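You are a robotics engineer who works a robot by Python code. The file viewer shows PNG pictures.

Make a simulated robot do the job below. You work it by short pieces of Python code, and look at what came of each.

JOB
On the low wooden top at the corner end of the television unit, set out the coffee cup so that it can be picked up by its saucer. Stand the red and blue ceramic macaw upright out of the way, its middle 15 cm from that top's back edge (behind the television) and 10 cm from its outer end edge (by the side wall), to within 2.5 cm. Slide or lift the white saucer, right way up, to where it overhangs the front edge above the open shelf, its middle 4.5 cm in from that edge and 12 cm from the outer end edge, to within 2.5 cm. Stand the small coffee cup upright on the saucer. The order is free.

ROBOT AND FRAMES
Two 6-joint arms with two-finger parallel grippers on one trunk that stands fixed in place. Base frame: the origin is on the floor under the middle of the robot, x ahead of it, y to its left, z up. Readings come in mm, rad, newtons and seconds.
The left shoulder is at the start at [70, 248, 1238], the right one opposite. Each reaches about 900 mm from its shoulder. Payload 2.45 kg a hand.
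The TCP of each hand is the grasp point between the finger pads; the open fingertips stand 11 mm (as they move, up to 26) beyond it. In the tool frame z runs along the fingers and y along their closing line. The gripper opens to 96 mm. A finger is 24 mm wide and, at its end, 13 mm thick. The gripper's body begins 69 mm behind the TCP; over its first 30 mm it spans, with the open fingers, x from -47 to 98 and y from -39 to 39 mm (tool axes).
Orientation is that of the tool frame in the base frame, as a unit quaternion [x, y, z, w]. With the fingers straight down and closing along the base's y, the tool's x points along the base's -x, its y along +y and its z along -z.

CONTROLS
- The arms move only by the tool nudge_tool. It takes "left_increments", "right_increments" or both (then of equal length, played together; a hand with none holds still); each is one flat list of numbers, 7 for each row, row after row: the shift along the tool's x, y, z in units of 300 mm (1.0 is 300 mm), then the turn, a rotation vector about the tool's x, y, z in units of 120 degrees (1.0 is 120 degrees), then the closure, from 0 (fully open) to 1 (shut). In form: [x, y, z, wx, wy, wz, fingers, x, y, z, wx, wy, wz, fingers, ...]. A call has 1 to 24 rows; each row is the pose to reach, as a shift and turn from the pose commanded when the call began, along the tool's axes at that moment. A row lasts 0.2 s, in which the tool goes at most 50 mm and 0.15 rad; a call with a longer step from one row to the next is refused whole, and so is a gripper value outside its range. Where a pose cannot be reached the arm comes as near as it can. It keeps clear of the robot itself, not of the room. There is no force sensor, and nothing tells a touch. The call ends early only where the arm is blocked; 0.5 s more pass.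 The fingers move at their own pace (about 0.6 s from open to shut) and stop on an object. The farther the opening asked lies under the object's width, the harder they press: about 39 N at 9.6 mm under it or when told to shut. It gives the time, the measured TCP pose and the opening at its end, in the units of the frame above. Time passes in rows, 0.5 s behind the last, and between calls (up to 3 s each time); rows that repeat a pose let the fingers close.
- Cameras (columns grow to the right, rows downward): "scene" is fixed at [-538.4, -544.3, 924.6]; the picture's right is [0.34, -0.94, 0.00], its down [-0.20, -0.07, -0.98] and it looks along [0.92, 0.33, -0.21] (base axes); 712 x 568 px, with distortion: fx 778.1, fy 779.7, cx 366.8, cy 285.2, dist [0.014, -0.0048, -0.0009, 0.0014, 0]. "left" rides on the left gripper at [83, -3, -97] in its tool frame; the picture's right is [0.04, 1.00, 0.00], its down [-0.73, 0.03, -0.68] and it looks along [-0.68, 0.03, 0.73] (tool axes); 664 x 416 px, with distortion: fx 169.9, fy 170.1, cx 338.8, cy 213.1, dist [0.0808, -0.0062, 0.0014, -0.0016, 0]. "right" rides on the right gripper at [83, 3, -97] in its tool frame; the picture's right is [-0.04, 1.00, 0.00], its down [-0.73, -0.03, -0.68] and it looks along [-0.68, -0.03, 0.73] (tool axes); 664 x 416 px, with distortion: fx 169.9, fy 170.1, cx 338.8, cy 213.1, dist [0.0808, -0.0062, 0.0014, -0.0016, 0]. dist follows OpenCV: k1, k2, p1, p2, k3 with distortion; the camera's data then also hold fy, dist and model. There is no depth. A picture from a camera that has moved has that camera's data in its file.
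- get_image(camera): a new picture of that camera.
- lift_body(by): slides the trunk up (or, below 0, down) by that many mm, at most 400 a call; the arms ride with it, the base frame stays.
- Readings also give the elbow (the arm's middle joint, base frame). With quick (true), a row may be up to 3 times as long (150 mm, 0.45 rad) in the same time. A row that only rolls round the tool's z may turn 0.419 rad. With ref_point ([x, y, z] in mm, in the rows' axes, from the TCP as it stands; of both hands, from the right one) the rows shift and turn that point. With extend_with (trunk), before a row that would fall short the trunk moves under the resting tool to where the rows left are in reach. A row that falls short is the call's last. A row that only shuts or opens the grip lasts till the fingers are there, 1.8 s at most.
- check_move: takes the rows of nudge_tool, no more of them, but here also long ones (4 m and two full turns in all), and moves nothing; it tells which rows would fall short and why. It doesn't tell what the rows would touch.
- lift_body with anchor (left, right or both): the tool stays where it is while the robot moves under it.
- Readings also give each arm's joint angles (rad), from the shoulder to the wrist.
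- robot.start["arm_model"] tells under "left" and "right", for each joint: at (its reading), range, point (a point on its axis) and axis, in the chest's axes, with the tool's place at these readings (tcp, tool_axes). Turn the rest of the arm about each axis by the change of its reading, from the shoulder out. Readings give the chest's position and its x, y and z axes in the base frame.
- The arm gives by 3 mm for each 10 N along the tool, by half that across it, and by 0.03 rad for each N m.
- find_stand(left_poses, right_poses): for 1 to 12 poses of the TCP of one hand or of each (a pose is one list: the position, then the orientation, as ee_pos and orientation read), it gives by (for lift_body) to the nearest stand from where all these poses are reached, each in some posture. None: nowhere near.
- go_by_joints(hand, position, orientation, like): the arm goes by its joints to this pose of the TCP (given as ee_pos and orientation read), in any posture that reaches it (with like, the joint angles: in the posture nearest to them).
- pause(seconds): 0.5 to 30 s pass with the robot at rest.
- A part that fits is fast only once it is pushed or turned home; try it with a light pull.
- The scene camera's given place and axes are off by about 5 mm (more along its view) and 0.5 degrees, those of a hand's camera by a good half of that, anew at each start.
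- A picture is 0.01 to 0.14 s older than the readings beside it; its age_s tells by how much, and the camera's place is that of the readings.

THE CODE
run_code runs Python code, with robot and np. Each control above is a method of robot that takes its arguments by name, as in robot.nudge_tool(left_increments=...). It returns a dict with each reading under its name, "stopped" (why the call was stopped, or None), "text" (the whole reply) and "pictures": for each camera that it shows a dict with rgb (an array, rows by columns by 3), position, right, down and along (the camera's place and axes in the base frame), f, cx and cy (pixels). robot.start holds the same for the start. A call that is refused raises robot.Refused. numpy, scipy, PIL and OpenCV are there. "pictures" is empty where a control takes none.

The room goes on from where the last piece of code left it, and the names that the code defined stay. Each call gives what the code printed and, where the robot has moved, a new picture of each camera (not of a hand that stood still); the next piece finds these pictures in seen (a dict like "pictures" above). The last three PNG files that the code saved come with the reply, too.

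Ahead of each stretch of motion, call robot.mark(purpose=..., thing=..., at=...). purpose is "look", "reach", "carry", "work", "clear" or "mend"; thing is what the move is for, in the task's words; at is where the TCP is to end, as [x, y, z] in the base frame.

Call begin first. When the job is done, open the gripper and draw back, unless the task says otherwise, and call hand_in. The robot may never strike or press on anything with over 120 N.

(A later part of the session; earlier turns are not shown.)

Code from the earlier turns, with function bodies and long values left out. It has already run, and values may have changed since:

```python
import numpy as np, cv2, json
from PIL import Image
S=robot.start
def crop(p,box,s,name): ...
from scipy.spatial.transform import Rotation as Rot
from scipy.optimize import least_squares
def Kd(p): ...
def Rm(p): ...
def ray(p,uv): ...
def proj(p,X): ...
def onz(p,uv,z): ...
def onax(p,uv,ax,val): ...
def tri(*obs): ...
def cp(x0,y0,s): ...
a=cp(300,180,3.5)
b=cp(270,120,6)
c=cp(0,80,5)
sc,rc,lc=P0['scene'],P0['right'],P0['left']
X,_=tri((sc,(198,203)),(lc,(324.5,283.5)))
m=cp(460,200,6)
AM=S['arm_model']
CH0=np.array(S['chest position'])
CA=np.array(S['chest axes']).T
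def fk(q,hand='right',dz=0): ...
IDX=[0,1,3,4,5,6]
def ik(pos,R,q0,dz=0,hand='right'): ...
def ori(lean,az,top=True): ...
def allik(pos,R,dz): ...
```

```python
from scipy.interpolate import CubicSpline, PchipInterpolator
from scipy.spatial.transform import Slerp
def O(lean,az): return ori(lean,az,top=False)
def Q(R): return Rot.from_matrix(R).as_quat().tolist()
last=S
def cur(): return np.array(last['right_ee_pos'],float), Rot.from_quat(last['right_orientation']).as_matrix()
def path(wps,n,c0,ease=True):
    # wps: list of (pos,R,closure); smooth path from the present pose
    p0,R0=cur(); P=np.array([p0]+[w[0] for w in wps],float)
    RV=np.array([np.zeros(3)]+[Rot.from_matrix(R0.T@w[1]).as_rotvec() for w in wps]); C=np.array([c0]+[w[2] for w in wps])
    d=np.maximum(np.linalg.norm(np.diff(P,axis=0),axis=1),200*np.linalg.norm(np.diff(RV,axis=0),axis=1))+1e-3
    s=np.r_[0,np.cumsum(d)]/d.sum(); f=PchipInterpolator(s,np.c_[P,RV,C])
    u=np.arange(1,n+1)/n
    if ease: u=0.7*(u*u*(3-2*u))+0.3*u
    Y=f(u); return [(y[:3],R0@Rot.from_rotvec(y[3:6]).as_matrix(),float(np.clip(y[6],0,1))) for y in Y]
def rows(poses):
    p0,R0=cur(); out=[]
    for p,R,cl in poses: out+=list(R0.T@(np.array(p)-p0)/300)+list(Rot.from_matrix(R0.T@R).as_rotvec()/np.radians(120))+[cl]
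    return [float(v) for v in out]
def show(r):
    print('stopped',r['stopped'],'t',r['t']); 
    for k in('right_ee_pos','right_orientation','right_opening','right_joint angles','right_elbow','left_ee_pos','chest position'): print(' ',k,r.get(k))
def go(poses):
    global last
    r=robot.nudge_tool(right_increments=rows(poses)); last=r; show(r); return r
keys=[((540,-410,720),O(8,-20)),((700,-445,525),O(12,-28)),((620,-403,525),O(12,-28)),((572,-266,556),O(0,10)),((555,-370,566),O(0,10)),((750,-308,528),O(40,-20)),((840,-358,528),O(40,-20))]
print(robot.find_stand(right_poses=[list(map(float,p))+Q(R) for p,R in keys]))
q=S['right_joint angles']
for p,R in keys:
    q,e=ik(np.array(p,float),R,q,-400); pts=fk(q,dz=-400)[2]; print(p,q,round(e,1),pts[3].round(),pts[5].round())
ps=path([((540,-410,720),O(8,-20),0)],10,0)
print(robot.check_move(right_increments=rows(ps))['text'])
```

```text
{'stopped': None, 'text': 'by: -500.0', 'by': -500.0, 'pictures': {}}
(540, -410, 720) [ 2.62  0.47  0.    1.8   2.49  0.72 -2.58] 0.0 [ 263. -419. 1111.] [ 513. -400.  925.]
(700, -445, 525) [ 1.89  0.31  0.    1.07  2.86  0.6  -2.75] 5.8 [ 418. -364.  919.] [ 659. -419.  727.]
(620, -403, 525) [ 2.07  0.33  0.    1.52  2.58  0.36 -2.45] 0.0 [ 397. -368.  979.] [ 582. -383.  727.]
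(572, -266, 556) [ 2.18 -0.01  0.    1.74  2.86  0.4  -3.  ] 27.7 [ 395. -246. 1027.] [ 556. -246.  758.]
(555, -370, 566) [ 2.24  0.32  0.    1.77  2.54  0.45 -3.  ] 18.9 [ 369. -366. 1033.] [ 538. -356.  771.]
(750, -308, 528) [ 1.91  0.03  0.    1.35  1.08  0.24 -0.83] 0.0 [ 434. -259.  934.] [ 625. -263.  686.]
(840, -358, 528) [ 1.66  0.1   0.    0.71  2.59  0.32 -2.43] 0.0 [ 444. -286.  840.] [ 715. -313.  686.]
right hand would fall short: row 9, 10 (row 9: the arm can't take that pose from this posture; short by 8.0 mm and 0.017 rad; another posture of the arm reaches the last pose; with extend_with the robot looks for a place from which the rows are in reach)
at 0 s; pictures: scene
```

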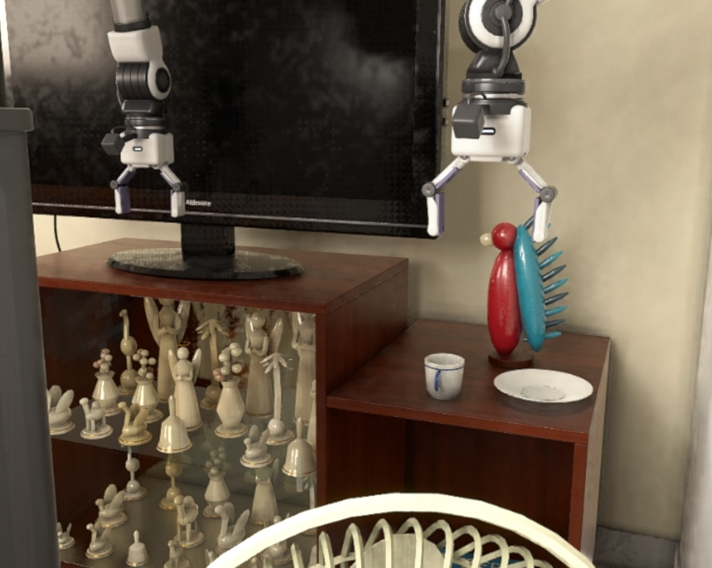

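```python
q0=np.array(S['right_joint angles'])
T1,R1=np.array([540,-410,720.]),O(8,-20)
q1,e=ik(T1,R1,[1.7,.4,0,1.4,-.5,-.4,.3],0); print(q1,e)
for u in np.linspace(0,1,7):
    T,R,pts=fk(q0+(q1-q0)*u); print(T.round(),R[:,2],R[:,0],'el',pts[3].round(),'wr',pts[5].round())
q=q1
for dz in (0,-100,-200,-300,-400):
    q,e=ik(T1,R1,q,dz); print(dz,q,round(e,1),fk(q,dz=dz)[2][3].round())
keys=[((540,-410,720),O(8,-20)),((700,-445,525),O(12,-28)),((620,-403,525),O(12,-28)),((572,-266,556),O(0,10)),((555,-370,566),O(0,10)),((600,-350,680),O(12,-15)),((720,-300,600),O(38,-20)),((750,-308,528),O(38,-20)),((840,-358,528),O(38,-20))]
for (pa,Ra),(pb,Rb) in zip(keys[:-1],keys[1:]):
    for u in (.33,.66,1):
        p=np.array(pa)*(1-u)+np.array(pb)*u; R=Ra@Rot.from_rotvec(u*Rot.from_matrix(Ra.T@Rb).as_rotvec()).as_matrix()
        q,e=ik(p,R,q,-400); pts=fk(q,dz=-400)[2]; print(p.round(),q,round(e,1),pts[3].round(),pts[5].round())
ql=np.array(S['left_joint angles']); TL,RL,_=fk(ql,'left')
for dz in(-200,-400):
    ql,e=ik(TL,RL,ql,dz,'left'); print('left',ql,e,fk(ql,'left',dz)[2][3].round())
```

```text
[ 1.62  0.34  0.    1.42 -0.28 -0.06  0.28] 5.19465422345167e-13
[ 264. -381.  816.] [ 0. -0. -1.] [-1.  0. -0.] el [ 303. -539. 1290.] wr [ 263. -381. 1023.]
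[ 315. -401.  791.] [ 0.07 -0.01 -1.  ] [-0.99  0.1  -0.08] el [ 329. -516. 1286.] wr [ 299. -399.  997.]
[ 364. -415.  770.] [ 0.12 -0.   -0.99] [-0.98  0.17 -0.12] el [ 354. -491. 1278.] wr [ 338. -414.  975.]
[ 411. -423.  753.] [ 0.15  0.   -0.99] [-0.96  0.22 -0.15] el [ 376. -465. 1268.] wr [ 380. -424.  958.]
[ 456. -424.  740.] [ 0.15  0.   -0.99] [-0.95  0.27 -0.15] el [ 396. -436. 1255.] wr [ 424. -425.  944.]
[ 499. -420.  728.] [ 0.14 -0.01 -0.99] [-0.94  0.3  -0.14] el [ 412. -406. 1240.] wr [ 469. -418.  933.]
[ 540. -410.  720.] [ 0.13 -0.05 -0.99] [-0.93  0.34 -0.14] el [ 424. -374. 1223.] wr [ 513. -400.  925.]
0 [ 1.62  0.34  0.    1.42 -0.28 -0.06  0.28] 0.0 [ 424. -374. 1223.]
-100 [ 1.9   0.41  0.    1.64 -0.95 -0.15  0.89] 0.0 [ 406. -397. 1218.]
-200 [ 2.17  0.46  0.    1.78 -0.93 -0.31  0.82] 0.0 [ 365. -416. 1200.]
-300 [ 2.41  0.49  0.    1.84 -0.8  -0.51  0.69] 0.0 [ 313. -424. 1164.]
-400 [ 2.62  0.47  0.    1.8  -0.66 -0.72  0.56] 0.0 [ 263. -419. 1111.]
[ 593. -422.  656.] [ 2.39  0.43  0.    1.63 -0.57 -0.62  0.52] 0.0 [ 326. -403. 1065.] [ 562. -409.  860.]
[ 646. -433.  591.] [ 2.15  0.37  0.    1.39 -0.41 -0.58  0.44] 0.0 [ 379. -385. 1002.] [ 611. -417.  794.]
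[ 700 -445  525] [ 1.88  0.32  0.    1.04 -0.22 -0.63  0.34] 0.0 [ 419. -366.  915.] [ 662. -425.  727.]
[ 674. -431.  525.] [ 1.95  0.32  0.    1.22 -0.31 -0.53  0.43] 0.0 [ 411. -368.  941.] [ 636. -411.  727.]
[ 647. -417.  525.] [ 2.01  0.33  0.    1.38 -0.42 -0.44  0.54] 0.0 [ 404. -368.  961.] [ 609. -397.  727.]
[ 620 -403  525] [ 2.07  0.33  0.    1.52 -0.56 -0.36  0.7 ] 0.0 [ 397. -368.  979.] [ 582. -383.  727.]
[ 604. -358.  535.] [ 2.11  0.25  0.    1.59 -0.4  -0.39  0.41] 0.0 [ 398. -341.  996.] [ 577. -347.  740.]
[ 588. -313.  545.] [ 2.14  0.16  0.    1.64 -0.23 -0.43  0.12] 0.0 [ 399. -307. 1011.] [ 574. -309.  752.]
[ 572 -266  556] [ 2.17  0.05  0.    1.67 -0.06 -0.49 -0.16] 0.0 [ 397. -266. 1022.] [ 572. -266.  763.]
[ 566. -300.  559.] [ 2.18  0.14  0.    1.69 -0.17 -0.5  -0.14] 0.0 [ 392. -301. 1025.] [ 566. -300.  766.]
[ 561. -335.  563.] [ 2.2   0.24  0.    1.69 -0.29 -0.51 -0.12] 0.0 [ 383. -336. 1026.] [ 561. -335.  769.]
[ 555 -370  566] [ 2.22  0.34  0.    1.69 -0.4  -0.54 -0.1 ] 0.0 [ 371. -372. 1026.] [ 555. -370.  773.]
[ 570. -363.  604.] [ 2.3   0.32  0.    1.71 -0.41 -0.53  0.07] 0.0 [ 357. -366. 1051.] [ 556. -362.  810.]
[ 585. -357.  641.] [ 2.37  0.29  0.    1.72 -0.41 -0.53  0.24] 0.0 [ 342. -356. 1074.] [ 557. -352.  846.]
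[ 600 -350  680] [ 2.44  0.25  0.    1.71 -0.42 -0.53  0.42] 0.0 [ 329. -342. 1094.] [ 559. -339.  882.]
[ 640. -334.  654.] [ 2.35  0.17  0.    1.69 -0.55 -0.34  0.64] 0.0 [ 355. -313. 1074.] [ 570. -312.  847.]
[ 679. -317.  627.] [ 2.24  0.1   0.    1.64 -1.04 -0.2   1.21] 0.0 [ 381. -284. 1046.] [ 584. -285.  808.]
[ 720 -300  600] [ 2.12  0.02  0.    1.55 -1.86 -0.22  2.13] 0.0 [ 406. -256. 1007.] [ 601. -257.  763.]
[ 730. -303.  576.] [ 2.05  0.03  0.    1.48 -1.88 -0.22  2.14] 0.0 [ 416. -258.  984.] [ 610. -259.  739.]
[ 740. -305.  552.] [ 1.99  0.03  0.    1.41 -1.88 -0.22  2.13] 0.0 [ 426. -259.  960.] [ 620. -262.  715.]
[ 750 -308  528] [ 1.91  0.03  0.    1.33 -1.85 -0.21  2.1 ] 0.0 [ 434. -261.  934.] [ 631. -265.  691.]
[ 780. -324.  528.] [ 1.85  0.06  0.    1.16 -1.34 -0.2   1.55] 0.0 [ 438. -271.  911.] [ 660. -281.  691.]
[ 809. -341.  528.] [ 1.77  0.09  0.    0.95 -0.81 -0.24  1.  ] 0.0 [ 442. -280.  881.] [ 690. -298.  691.]
[ 840 -358  528] [ 1.65  0.1   0.    0.66 -0.44 -0.38  0.6 ] 0.0 [ 444. -287.  835.] [ 721. -315.  691.]
left [ 2.23  0.    0.    1.74 -0.   -0.49  0.  ] 2.5467499029928574e-13 [ 385.  249. 1243.]
left [ 2.6   0.    0.    1.66 -0.   -0.93  0.  ] 1.8607217138156084e-11 [ 290.  249. 1142.]
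at 0 s; pictures: none, as the robot has not moved
```

```python
T1,R1=np.array([545,-415,725.]),O(0,-15)
q1,e=ik(T1,R1,[1.7,.4,0,1.4,-.5,-.4,.3],0); print(q1,e)
robot.mark(purpose='reach',thing='white saucer',at=T1.tolist())
last=robot.go_by_joints(hand='right',position=T1.tolist(),orientation=Q(R1),like=q1.tolist()); show(last)
```

```text
[ 1.6   0.34  0.    1.28 -0.03 -0.32 -0.05] 2.698313052252884e-11
stopped None t 2.8
  right_ee_pos [545.7, -415.1, 724.2]
  right_orientation [0.129, 0.992, 0.001, -0.001]
  right_opening 96.1
  right_joint angles [1.614, 0.349, 0.0, 1.309, -0.042, -0.302, -0.049]
  right_elbow [424.8, -377.7, 1221.0]
  left_ee_pos [563.0, 247.6, 774.4]
  chest position [5.4, -0.4, 1237.7]
at 3 s; pictures: scene, right
```

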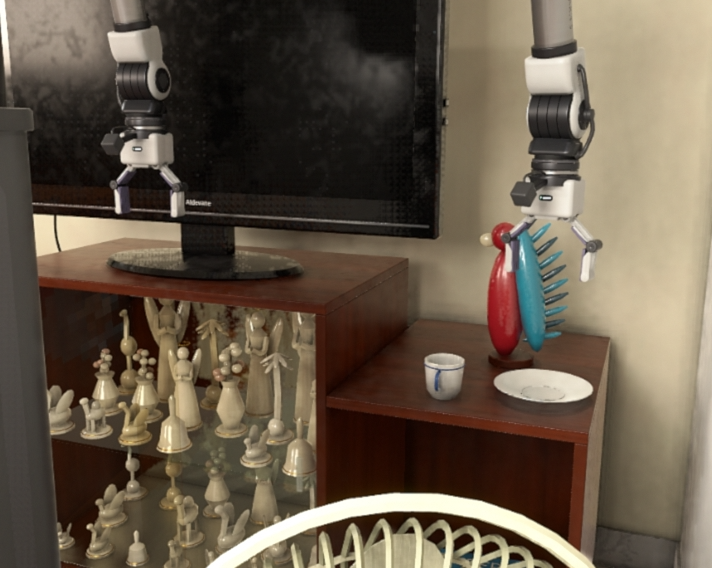

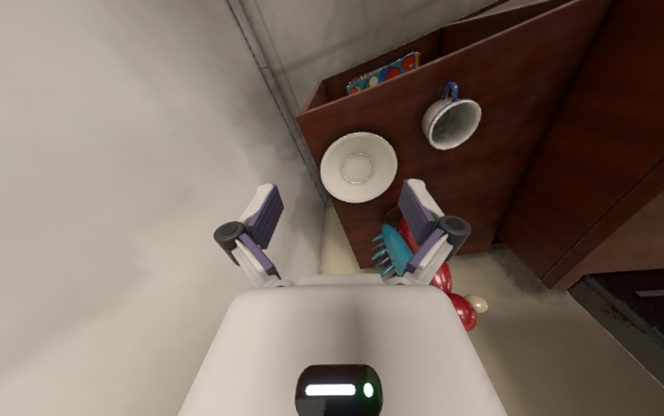

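```python
P1=dict(seen); r1=P1['right']; s1=P1['scene']; st1=last
print(r1['position'],r1['along'])
crop(r1,(280,60,500,220),6,'a.png'); crop(r1,(330,190,600,340),5,'b.png'); crop(s1,(490,160,620,300),8,'c.png')
```

```text
[ 466.1 -391.2  820.7] [ 0.65 -0.2  -0.74]
at 3 s; pictures: a.png, b.png, c.png
```

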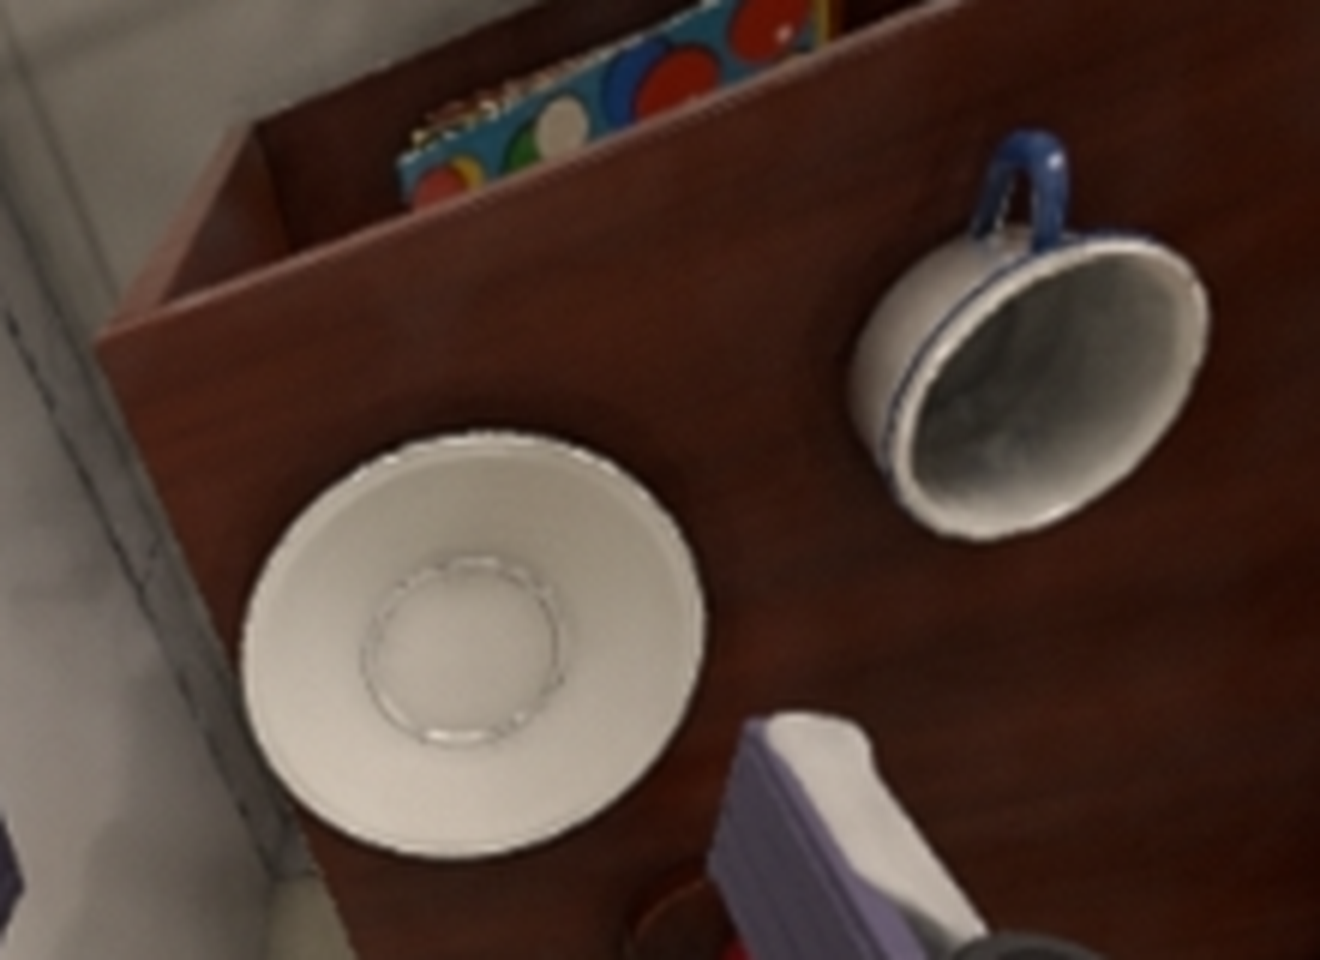

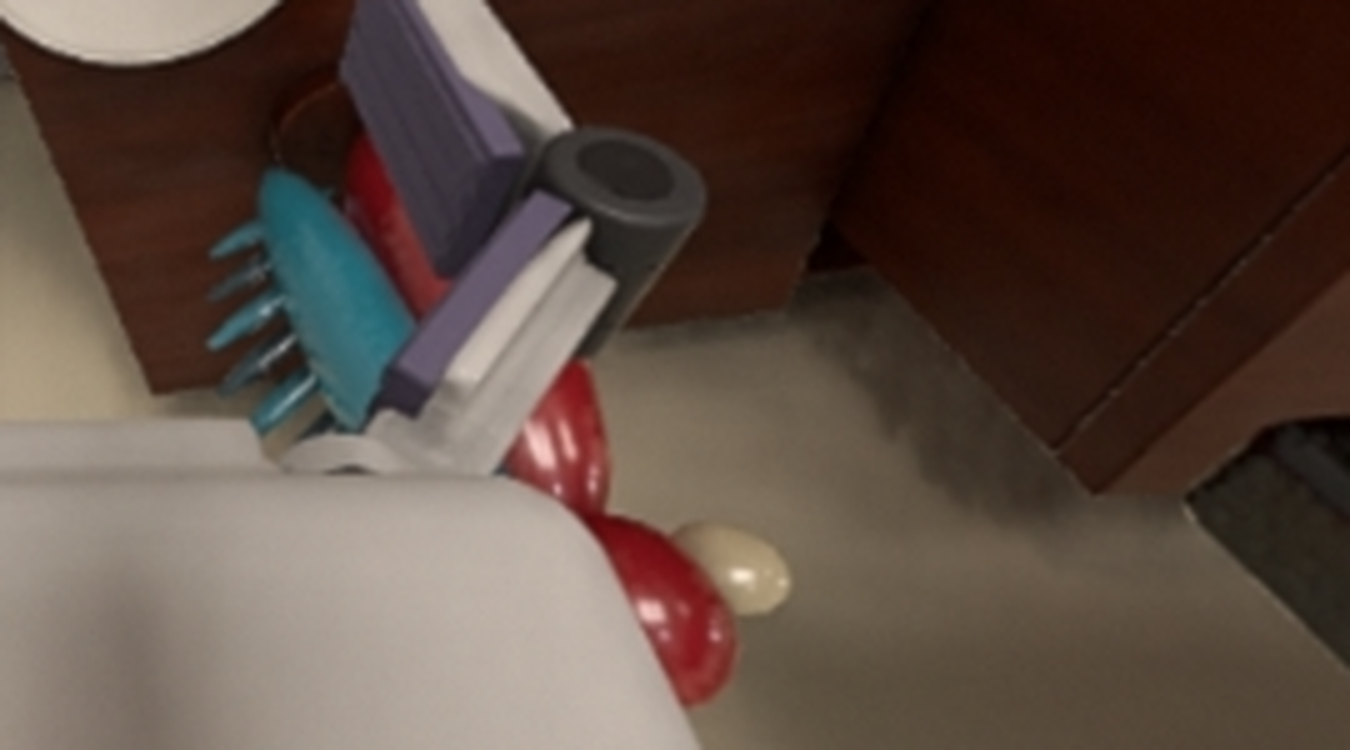

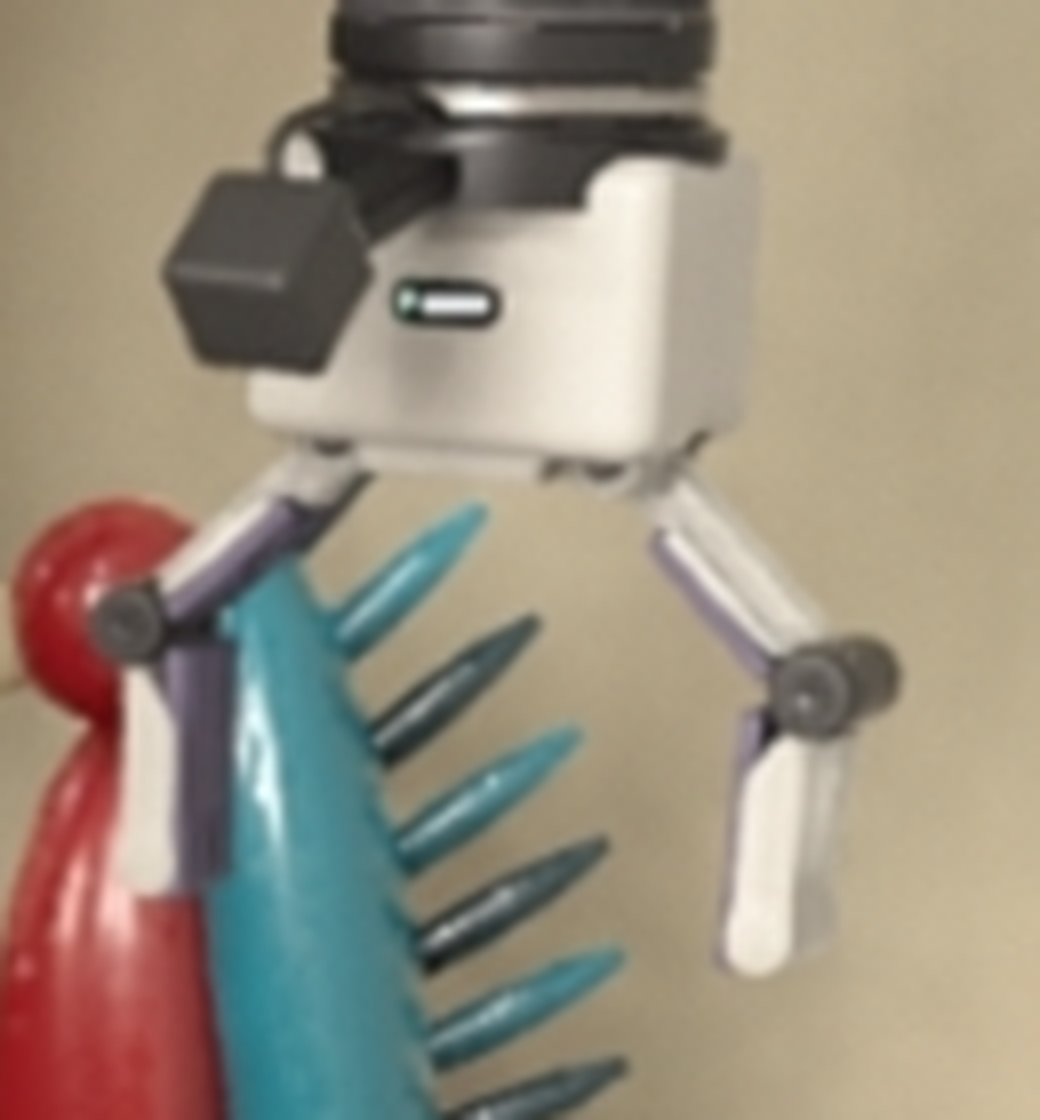

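```python
def tool(st,h): return np.array(st[h+'_ee_pos'],float), Rot.from_quat(st[h+'_orientation']).as_matrix()
def adj(p,d):
    # d: 3 shift, 3 turn (deg), in the camera's own axes
    M=Rm(p); q=dict(p); q['position']=np.array(p['position'])+M.T@d[:3]
    M2=Rot.from_rotvec(np.radians(d[3:6])).as_matrix()@M; q['right'],q['down'],q['along']=M2; return q
def edgepts(p,C,r,n=40,w=3.0,sign=-1,ang=None):
    g=cv2.cvtColor(p['rgb'],cv2.COLOR_RGB2GRAY).astype(np.float32); out=[]
    from scipy.ndimage import map_coordinates
    for t in (np.linspace(0,2*np.pi,n,endpoint=False) if ang is None else np.radians(ang)):
        e=np.array([np.cos(t),np.sin(t),0]); tt=np.array([-e[1],e[0],0])
        u=proj(p,C+r*e); tg=proj(p,C+r*e+tt)-u; nn=np.array([tg[1],-tg[0]]); nn/=np.linalg.norm(nn)
        if nn@(u-proj(p,C))<0: nn=-nn
        s=np.arange(-w,w+.01,.1); xy=u+s[:,None]*nn; v=map_coordinates(g,[xy[:,1],xy[:,0]],order=3)
        dv=sign*np.gradient(v); k=np.argmax(dv)
        if dv[k]>3 and 0<k<len(s)-1: out.append(xy[k])
    return np.array(out)
A1=cp(280,60,6);B1=cp(330,190,5);C1=cp(490,160,8);Kr=cp(400,90,6);Kl=cp(90,120,8);F2=cp(0,0,2)
print(tri((sc,a(852,720)),(r1,A1(475,645))),tri((sc,a(506,627)),(r1,A1(1050,390))),tri((sc,a(1007,886)),(r1,A1(98,345))),tri((sc,a(1086,551)),(r1,B1(153,393))))
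views=dict(s0=(sc,'s'),s1=(s1,'s'),r0=(rc,'r'),r1=(r1,'r'),l0=(lc,'l'))
circ=[]
for v in('s0','r0','r1'):
    circ.append((v,'sau',edgepts(views[v][0],np.array([627,-406,524.]),75,w=4)))
for v in('r1','r0'):
    circ.append((v,'cup',edgepts(views[v][0],np.array([572,-266,568.]),32,w=3,ang=np.arange(-50,130,12) if v=='r1' else np.arange(-70,80,12))))
circ.append(('s0','cup',edgepts(sc,np.array([572,-266,568.]),32,w=3,ang=np.arange(-60,100,12))))
circ.append(('r1','cup',np.array([A1(*q) for q in[(893,450),(915,378),(965,305),(1040,256),(1120,236)]])))
circ.append(('r1','well',np.array([A1(*q) for q in[(366,660),(385,600),(470,561),(540,585),(564,640),(525,715),(450,739),(390,715)]])))
circ.append(('s0','well',np.array([a(*q) for q in[(776,744),(800,724),(860,720),(905,731),(927,750),(900,768),(840,770),(795,760)]])))
circ.append(('r0','well',np.array([b(*q) for q in[(345,660),(365,628),(405,620),(442,632),(456,660),(430,688),(390,694),(358,682)]])))
print([(v,n,len(x)) for v,n,x in circ])
pts=[('s0','fo',a(1007,886)),('r0','fo',b(245,490)),('r1','fo',A1(98,345)),('s0','bo',a(1086,551)),('r1','bo',B1(153,393)),('s0','bi',a(412,489)),('r1','bi',B1(785,310)),('s0','fi',a(93,757))]
lines=[('r1','front',A1(960,3)),('r1','front',A1(520,185)),('r0','front',b(765,483)),('s0','front',a(550,821)),('r1','side',A1(200,570)),('r1','side',B1(60,180)),('r0','side',b(320,920)),('l0','side',c(220,638)),('l0','side',c(590,875))]
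fing=[('s0',tool(S,'right'),'k',1,Kr(170,600)),('s0',tool(S,'right'),'k',-1,Kr(885,630)),('s0',tool(S,'left'),'k',1,Kl(190,517)),('s0',tool(S,'left'),'k',-1,Kl(692,542)),
('s1',tool(st1,'right'),'k',1,C1(122,623)),('s1',tool(st1,'right'),'k',-1,C1(812,696)),('r0',tool(S,'right'),'k',1,b(1112,622)),('r0',tool(S,'right'),'k',-1,F2(456,459)),
('l0',tool(S,'left'),'k',1,F2(897,484)),('l0',tool(S,'left'),'k',-1,F2(448,472)),
('s0',tool(S,'right'),'t',1,Kr(195,877)),('s0',tool(S,'right'),'t',-1,Kr(828,912)),('s1',tool(st1,'right'),'t',1,C1(150,895)),('s1',tool(st1,'right'),'t',-1,C1(757,975)),('s0',tool(S,'left'),'t',1,Kl(230,752)),('s0',tool(S,'left'),'t',-1,Kl(677,778))]
X0=dict(s=np.zeros(6),r=np.zeros(6),l=np.zeros(6),top=np.array([510,1035,-485,-88,502,0.]),sau=np.array([627,-406,524,75.]),cup=np.array([572,-266,568,32.]),well=np.array([627,-406,512,32.]),k=np.array([14,58,-33.]),t=np.array([56.]))
def solve(X0,verbose=True):
    ks=list(X0); sz=np.cumsum([0]+[len(X0[k]) for k in ks])
    un=lambda x:{k:x[sz[i]:sz[i+1]] for i,k in enumerate(ks)}
    def res(x,det=False):
        X=un(x); cam={v:adj(p,X[k]) for v,(p,k) in views.items()}; out=[]
        out+=[X['s']/[5,5,8,.5,.5,.5],X['r']/[3,3,3,.3,.3,.3],X['l']/[3,3,3,.3,.3,.3]]
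        xf,xb,yo,yi,z,th=X['top']; Rz=Rot.from_euler('z',th,degrees=True).as_matrix(); o=np.array([xf,yo,z])
        cn=dict(fo=o,bo=o+Rz@[xb-xf,0,0],bi=o+Rz@[xb-xf,yi-yo,0],fi=o+Rz@[0,yi-yo,0])
        for v,n,uv in pts: out.append((proj(cam[v],cn[n])-uv)/.7)
        for v,n,uv in lines:
            P=onz(cam[v],uv,z); L=Rz.T@(P-o); L[0 if n=='front' else 1]=0; out.append((proj(cam[v],o+Rz@L)-uv)/.7)
        for v,n,uv in circ:
            C=X[n]; P=onz(cam[v],uv,C[2]); d=P-C[:3]; P2=C[:3]+d/np.linalg.norm(d,axis=1)[:,None]*C[3]
            u2=proj(cam[v],P2); tg=proj(cam[v],P2+np.c_[-d[:,1],d[:,0],d[:,2]]*.01)-u2; nn=np.c_[tg[:,1],-tg[:,0]]; nn/=np.linalg.norm(nn,axis=1)[:,None]
            out.append(((u2-uv)*nn).sum(1)/(.4*np.sqrt(max(len(uv)/5,1))))
        for v,(T,R),k,sg,uv in fing:
            L=X['k']*[1,sg,1] if k=='k' else np.array([12,sg*X['t'][0],11]); out.append((proj(cam[v],T+R@L)-uv)/(.7 if k=='k' else 1.))
        out.append((X['well'][:2]-X['sau'][:2])/.5)
        return out if det else np.concatenate(out)
    s=least_squares(res,np.concatenate([X0[k] for k in ks]),loss='soft_l1'); X=un(s.x); sd=un(np.sqrt(np.diag(np.linalg.pinv(s.jac.T@s.jac))))
    if verbose:
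        for k in ks: print(k,X[k],'+-',sd[k])
        print([round(float(np.abs(o).max()),1) for o in res(s.x,True)])
    return X
X=solve(X0)
```

```text
(array([ 625.8, -405.1,  524.9]), [array([-3.2,  0.1]), array([-2.3,  1.2])]) (array([ 582.8, -264.2,  565.2]), [array([0.1, 0. ]), array([ 0.1, -0. ])]) (array([ 521.1, -483.5,  499.5]), [array([-1.2,  0.2]), array([-0.8,  0.6])]) (array([1028.9, -485.9,  501.4]), [array([-1.3,  0.7]), array([-0.6,  0.6])])
[('s0', 'sau', 40), ('r0', 'sau', 40), ('r1', 'sau', 26), ('r1', 'cup', 3), ('r0', 'cup', 13), ('s0', 'cup', 14), ('r1', 'cup', 5), ('r1', 'well', 8), ('s0', 'well', 8), ('r0', 'well', 8)]
s [-3.84 -2.97  0.64  0.28 -0.05  0.41] +- [1.69 1.57 1.74 0.08 0.09 0.08]
r [-0.33  5.54 -3.13 -0.18 -0.01  0.03] +- [0.41 1.28 1.27 0.1  0.11 0.14]
l [ 1.15 -4.12 -3.37  0.06  0.12  0.04] +- [0.53 1.25 1.31 0.24 0.18 0.18]
top [ 521.66 1036.45 -483.83  -89.2   499.54   -0.19] +- [1.66 4.23 0.97 1.52 1.23 0.16]
sau [ 641.25 -405.92  520.74   75.72] +- [1.94 0.74 1.2  0.35]
cup [ 591.1  -260.76  559.57   31.62] +- [1.99 0.72 1.12 0.32]
well [ 640.91 -406.16  507.4    33.37] +- [1.91 0.75 1.25 0.34]
k [ 11.87  61.68 -37.06] +- [1.63 0.38 0.67]
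t [55.19] +- [0.62]
[0.8, 1.8, 1.4, 0.1, 2.5, 0.9, 0.7, 0.2, 2.6, 1.0, 0.5, 0.7, 0.1, 0.6, 0.4, 1.1, 0.7, 0.3, 0.1, 0.2, 0.7, 0.4, 0.7, 0.7, 0.5, 0.9, 1.9, 0.6, 0.9, 0.9, 0.3, 0.1, 0.2, 0.3, 0.0, 0.5, 0.3, 0.1, 0.1, 0.1, 0.4, 0.2, 1.0, 0.7, 0.4, 0.2, 0.7]
at 3 s; pictures: none, as the robot has not moved
```

```python
def circle(C,r=None,n=90):
    r=C[3] if r is None else r; t=np.linspace(0,2*np.pi,n); return np.array(C[:3])+r*np.c_[np.cos(t),np.sin(t),0*t]
def seg(p,q,n=30): return np.array(p,float)+np.linspace(0,1,n)[:,None]*(np.array(q,float)-p)
def topl(X):
    xf,xb,yo,yi,z,th=X['top']; Rz=Rot.from_euler('z',th,degrees=True).as_matrix(); o=np.array([xf,yo,z])
    c_=[o,o+Rz@[xb-xf,0,0],o+Rz@[xb-xf,yi-yo,0],o+Rz@[0,yi-yo,0]]; return [seg(c_[i],c_[(i+1)%4]) for i in range(4)]
def over(p,key,curves,box,s,name,gamma=1):
    pc=adj(p,X[key]); im=Image.fromarray((255*(p['rgb']/255.)**gamma).astype(np.uint8)).crop(box); im=np.array(im.resize((int(im.width*s),int(im.height*s)),Image.LANCZOS))
    for cv_ in curves:
        cv_=np.array(cv_); ok=((cv_-pc['position'])@Rm(pc)[2])>0.3*np.linalg.norm(cv_-pc['position'],axis=1)
        if not ok.any(): continue
        for u in (proj(pc,cv_[ok])+.5-box[:2])*s: cv2.circle(im,(int(u[0]),int(u[1])),1,(0,255,0),-1)
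    Image.fromarray(im).save(name)
cur_=topl(X)+[circle(X['sau']),circle(X['cup']),circle(X['well']),circle([810,-329,512,40]),circle([810,-329,500,40])]
over(sc,'s',cur_,(320,300,620,450),4.5,'a.png',.7); over(r1,'r',cur_,(280,60,520,280),5,'b.png',.7); over(rc,'r',cur_,(300,190,420,280),10,'c.png',.7)
scA=adj(sc,X['s']); r1A=adj(r1,X['r']); r0A=adj(rc,X['r']); l0A=adj(lc,X['l'])
print('wingtip',tri((scA,m(463,910)),(r1A,B1(275,170))))
print('beak',tri((scA,m(160,238)),(r1A,B1(735,568))))
print('lowest feather',tri((scA,m(610,800)),(r1A,B1(210,255))), tri((scA,m(645,638)),(r1A,B1(207,347))))
print('base',tri((scA,a(738,620)),(l0A,c(505,615))))
```

```text
wingtip (array([ 800.3, -373.5,  525.1]), [array([-0.5,  0. ]), array([-0.4,  0.1])])
beak (array([ 796.3, -277.9,  718.8]), [array([-0., -0.]), array([-0.1, -0. ])])
lowest feather (array([ 814.6, -413. ,  558.9]), [array([ 0., -0.]), array([ 0., -0.])]) (array([ 814.8, -420.9,  608.5]), [array([ 0.7, -0.2]), array([ 0.4, -0.3])])
base (array([ 796.1, -329.9,  511.8]), [array([ 0.1, -0.2]), array([ 0.2, -0.2])])
at 3 s; pictures: a.png, b.png, c.png
```

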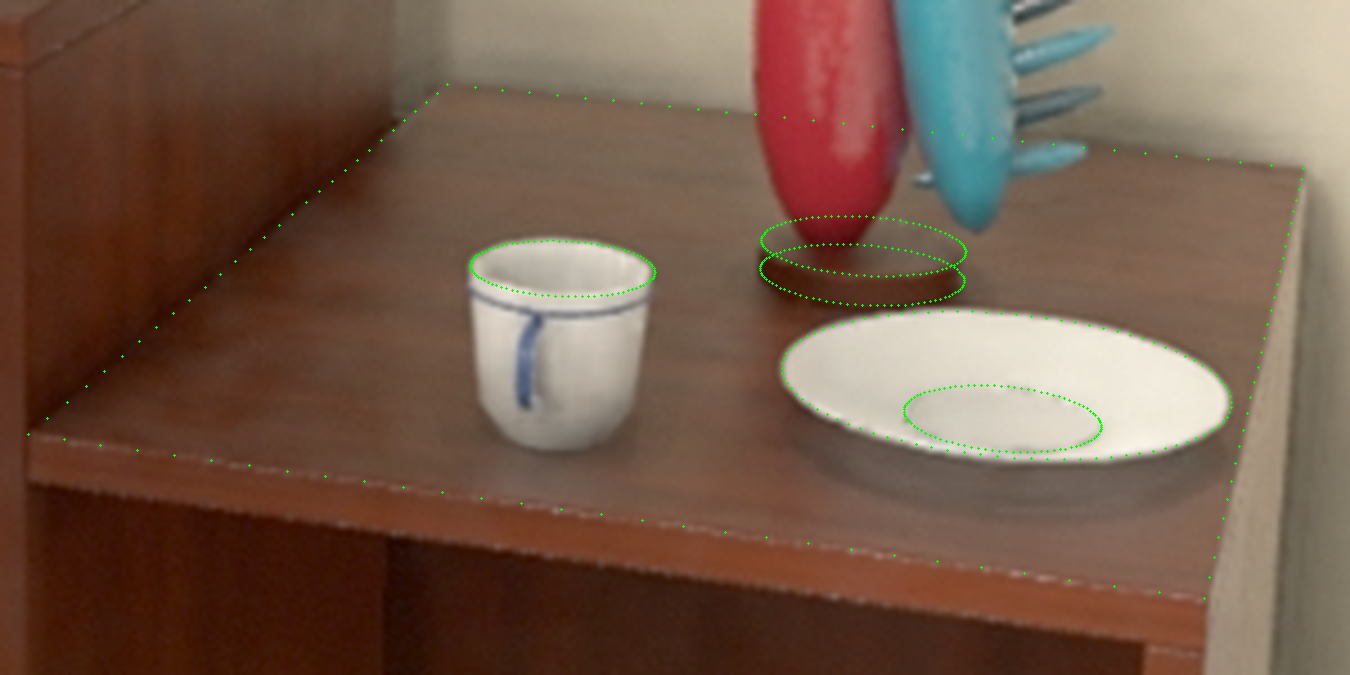

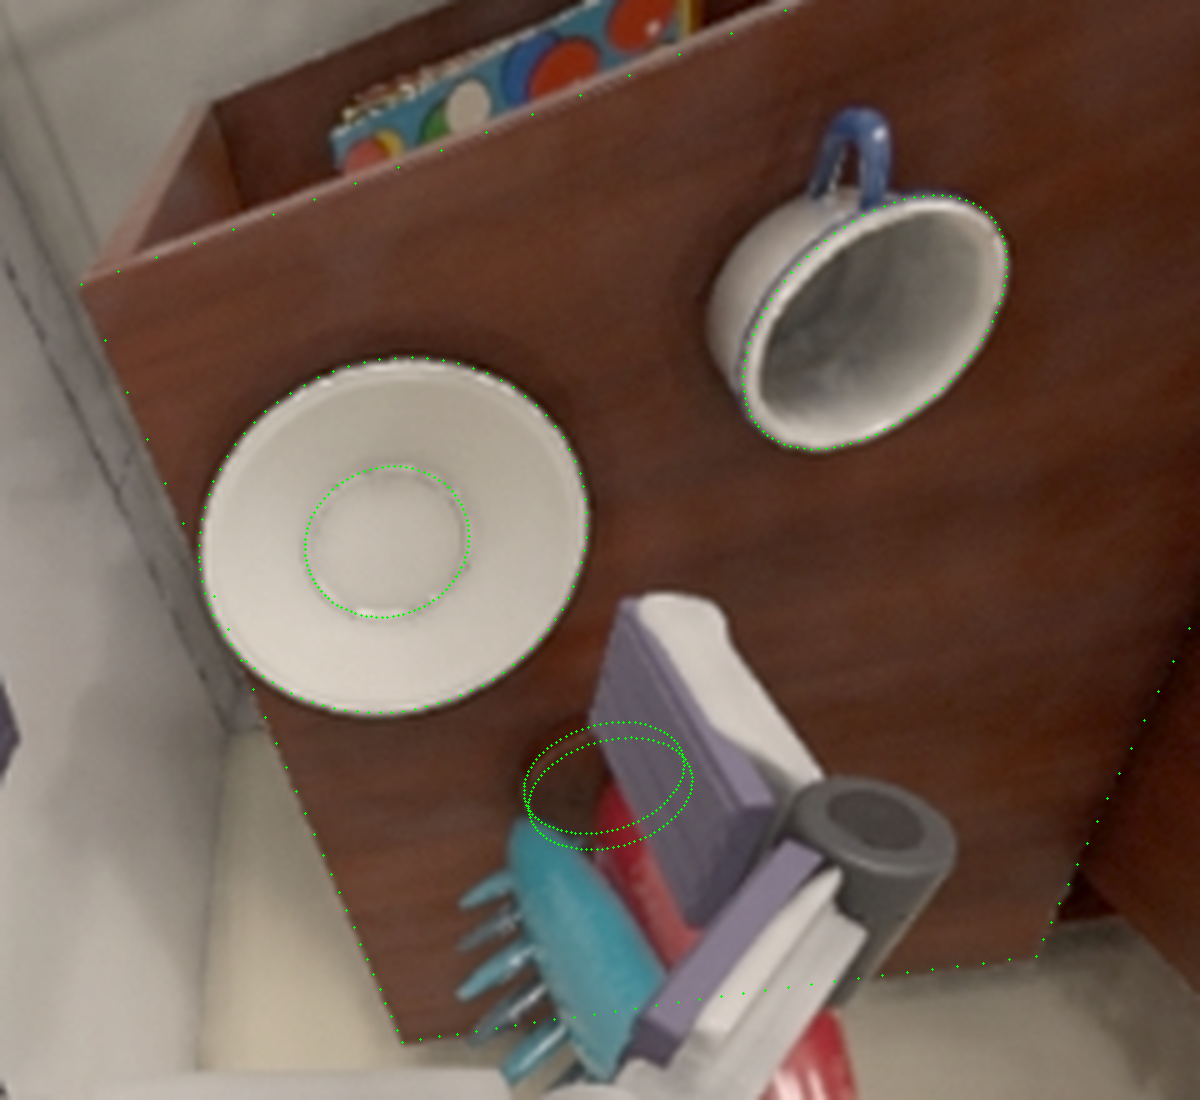

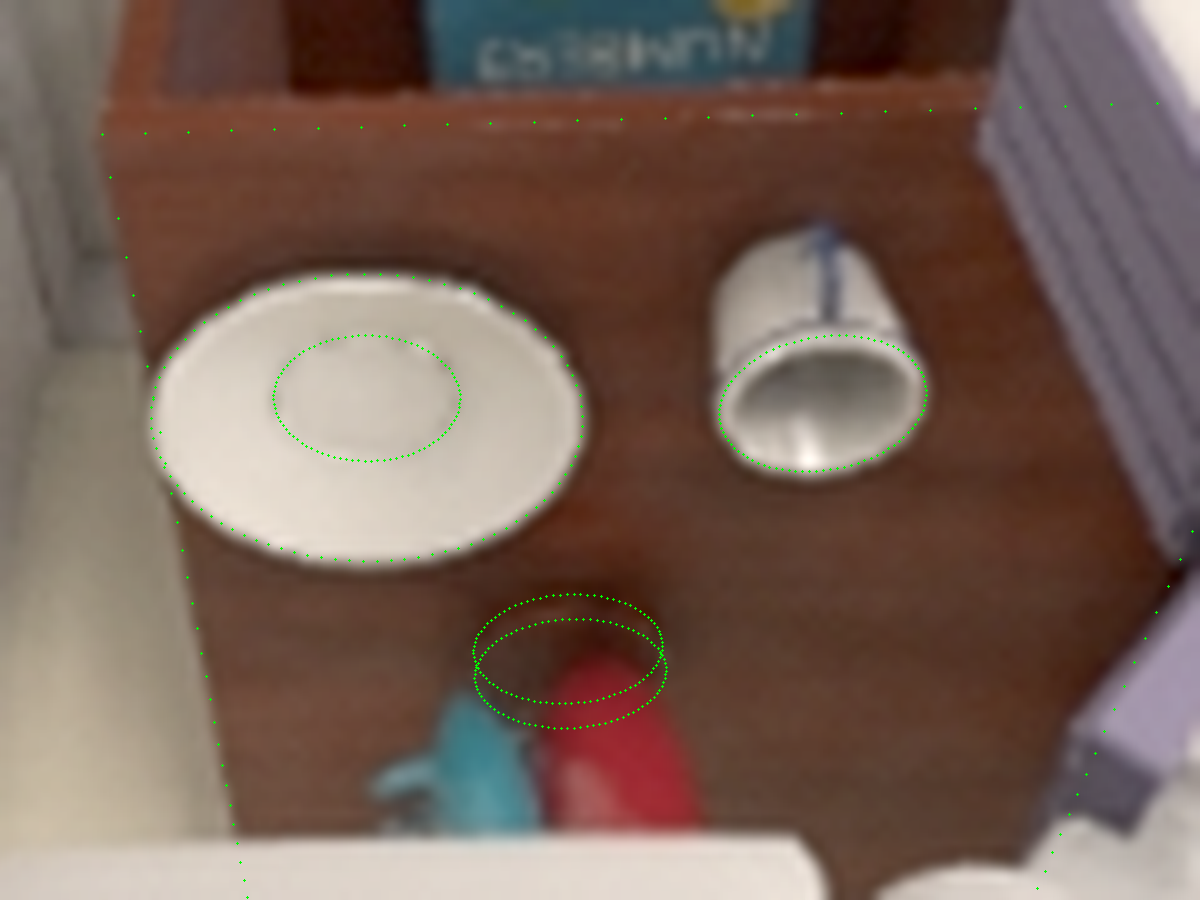

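```python
robot.mark(purpose='reach',thing='white saucer',at=[545,-415,725])
last=robot.lift_body(by=-400,anchor='both'); show(last); print(last['text'])
```

```text
stopped None t 9.1
  right_ee_pos [546.0, -414.8, 726.4]
  right_orientation [0.129, 0.992, 0.001, 0.0]
  right_opening 96.1
  right_joint angles [2.566, 0.459, 0.0, 1.672, -0.49, -0.901, 0.316]
  right_elbow [276.6, -414.4, 1107.2]
  left_ee_pos [564.2, 248.7, 776.5]
  chest position [3.9, 0.0, 840.5]
t: 9.1
left_ee_pos: [564.2, 248.7, 776.5]
left_orientation: [0.001, 1.0, 0.001, 0.0]
left_opening: 96.0
left_joint angles: [2.595, 0.0, 0.0, 1.665, -0.002, -0.925, 0.0]
left_elbow: [295.2, 248.7, 1144.9]
right_ee_pos: [546.0, -414.8, 726.4]
right_orientation: [0.129, 0.992, 0.001, 0.0]
right_opening: 96.1
right_joint angles: [2.566, 0.459, 0.0, 1.672, -0.49, -0.901, 0.316]
right_elbow: [276.6, -414.4, 1107.2]
trunk travel left (down, up): [-322.0, 518.0]
chest position: [3.9, 0.0, 840.5]
chest axes: [[1.0, 0.0, -0.0037], [0.0, 1.0, 0.0008], [0.0037, -0.0008, 1.0]]
at 9 s; pictures: scene
```

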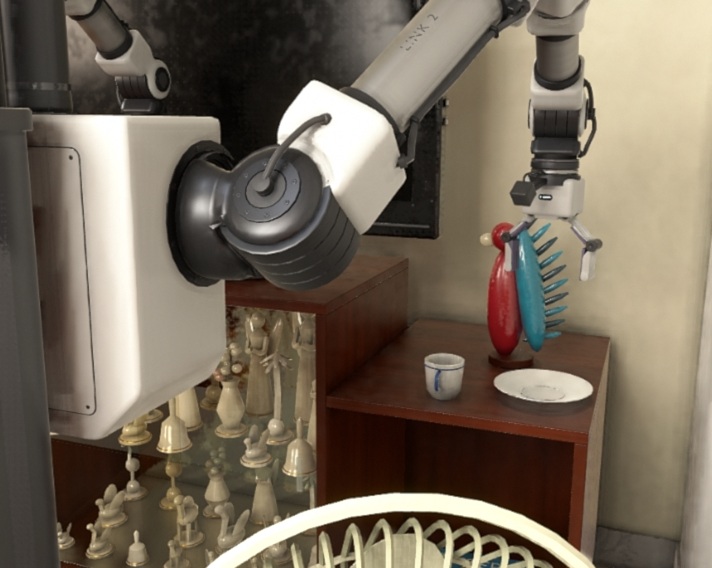

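```python
SAU=X['sau'][:2].copy(); SG=np.array([566.5,-367.]); d=(SG-SAU)/np.linalg.norm(SG-SAU); az=np.degrees(np.arctan2(-d[1],-d[0])); print(d,az)
Rs=O(12,az); Ts=np.r_[SAU-d*82,523]
ps=path([(np.r_[SAU-d*55,600],Rs,0),(np.r_[SAU-d*80,555],Rs,0),(Ts,Rs,0)],13,0)
ck=robot.check_move(right_increments=rows(ps))['text']; print(Ts,ck)
if 'short' not in ck:
    robot.mark(purpose='reach',thing='white saucer',at=Ts.tolist()); go(ps)
```

```text
[-0.89  0.46] -27.50591148180075
[ 713.98 -443.79  523.  ] every row is in reach
stopped None t 12.2
  right_ee_pos [713.4, -445.3, 521.5]
  right_orientation [0.239, 0.966, -0.027, 0.099]
  right_opening 96.1
  right_joint angles [1.84, 0.309, 0.0, 0.965, -0.197, -0.665, 0.319]
  right_elbow [423.6, -365.3, 908.0]
  left_ee_pos [564.1, 247.4, 775.2]
  chest position [4.4, -1.1, 840.2]
at 12 s; pictures: scene, right
```

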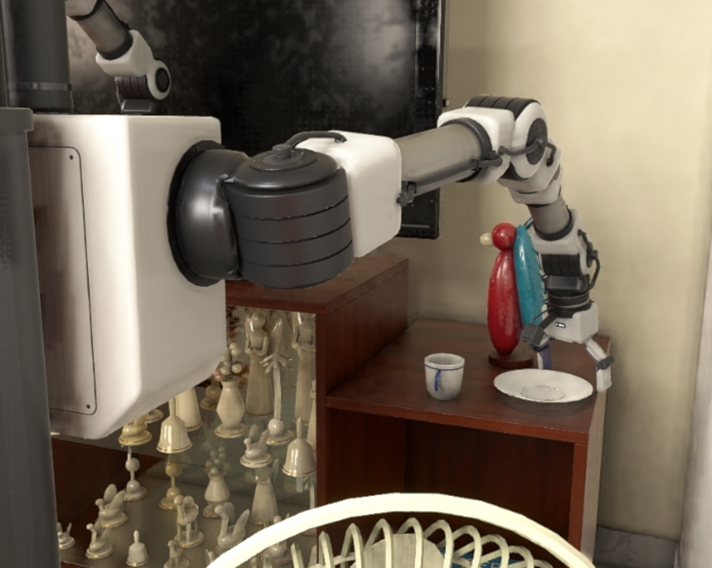

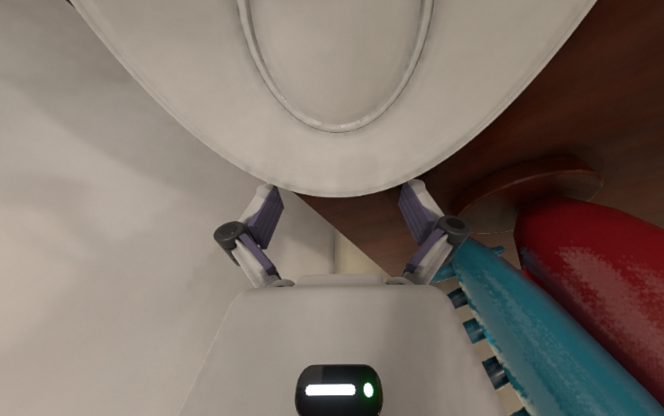

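```python
P2=dict(seen); r2=P2['right']; s2=P2['scene']; st2=last
cur_=topl(X)+[circle(X['sau']),circle(X['well']),circle([806,-329,511,40]),circle([806,-329,499.5,40])]
over(r2,'r',cur_,(0,0,664,416),2,'a.png',.7); over(r2,'r',[],(420,130,664,330),5,'b.png',.6); crop(s2,(480,290,630,420),8,'c.png')
```

```text
at 12 s; pictures: a.png, b.png, c.png
```

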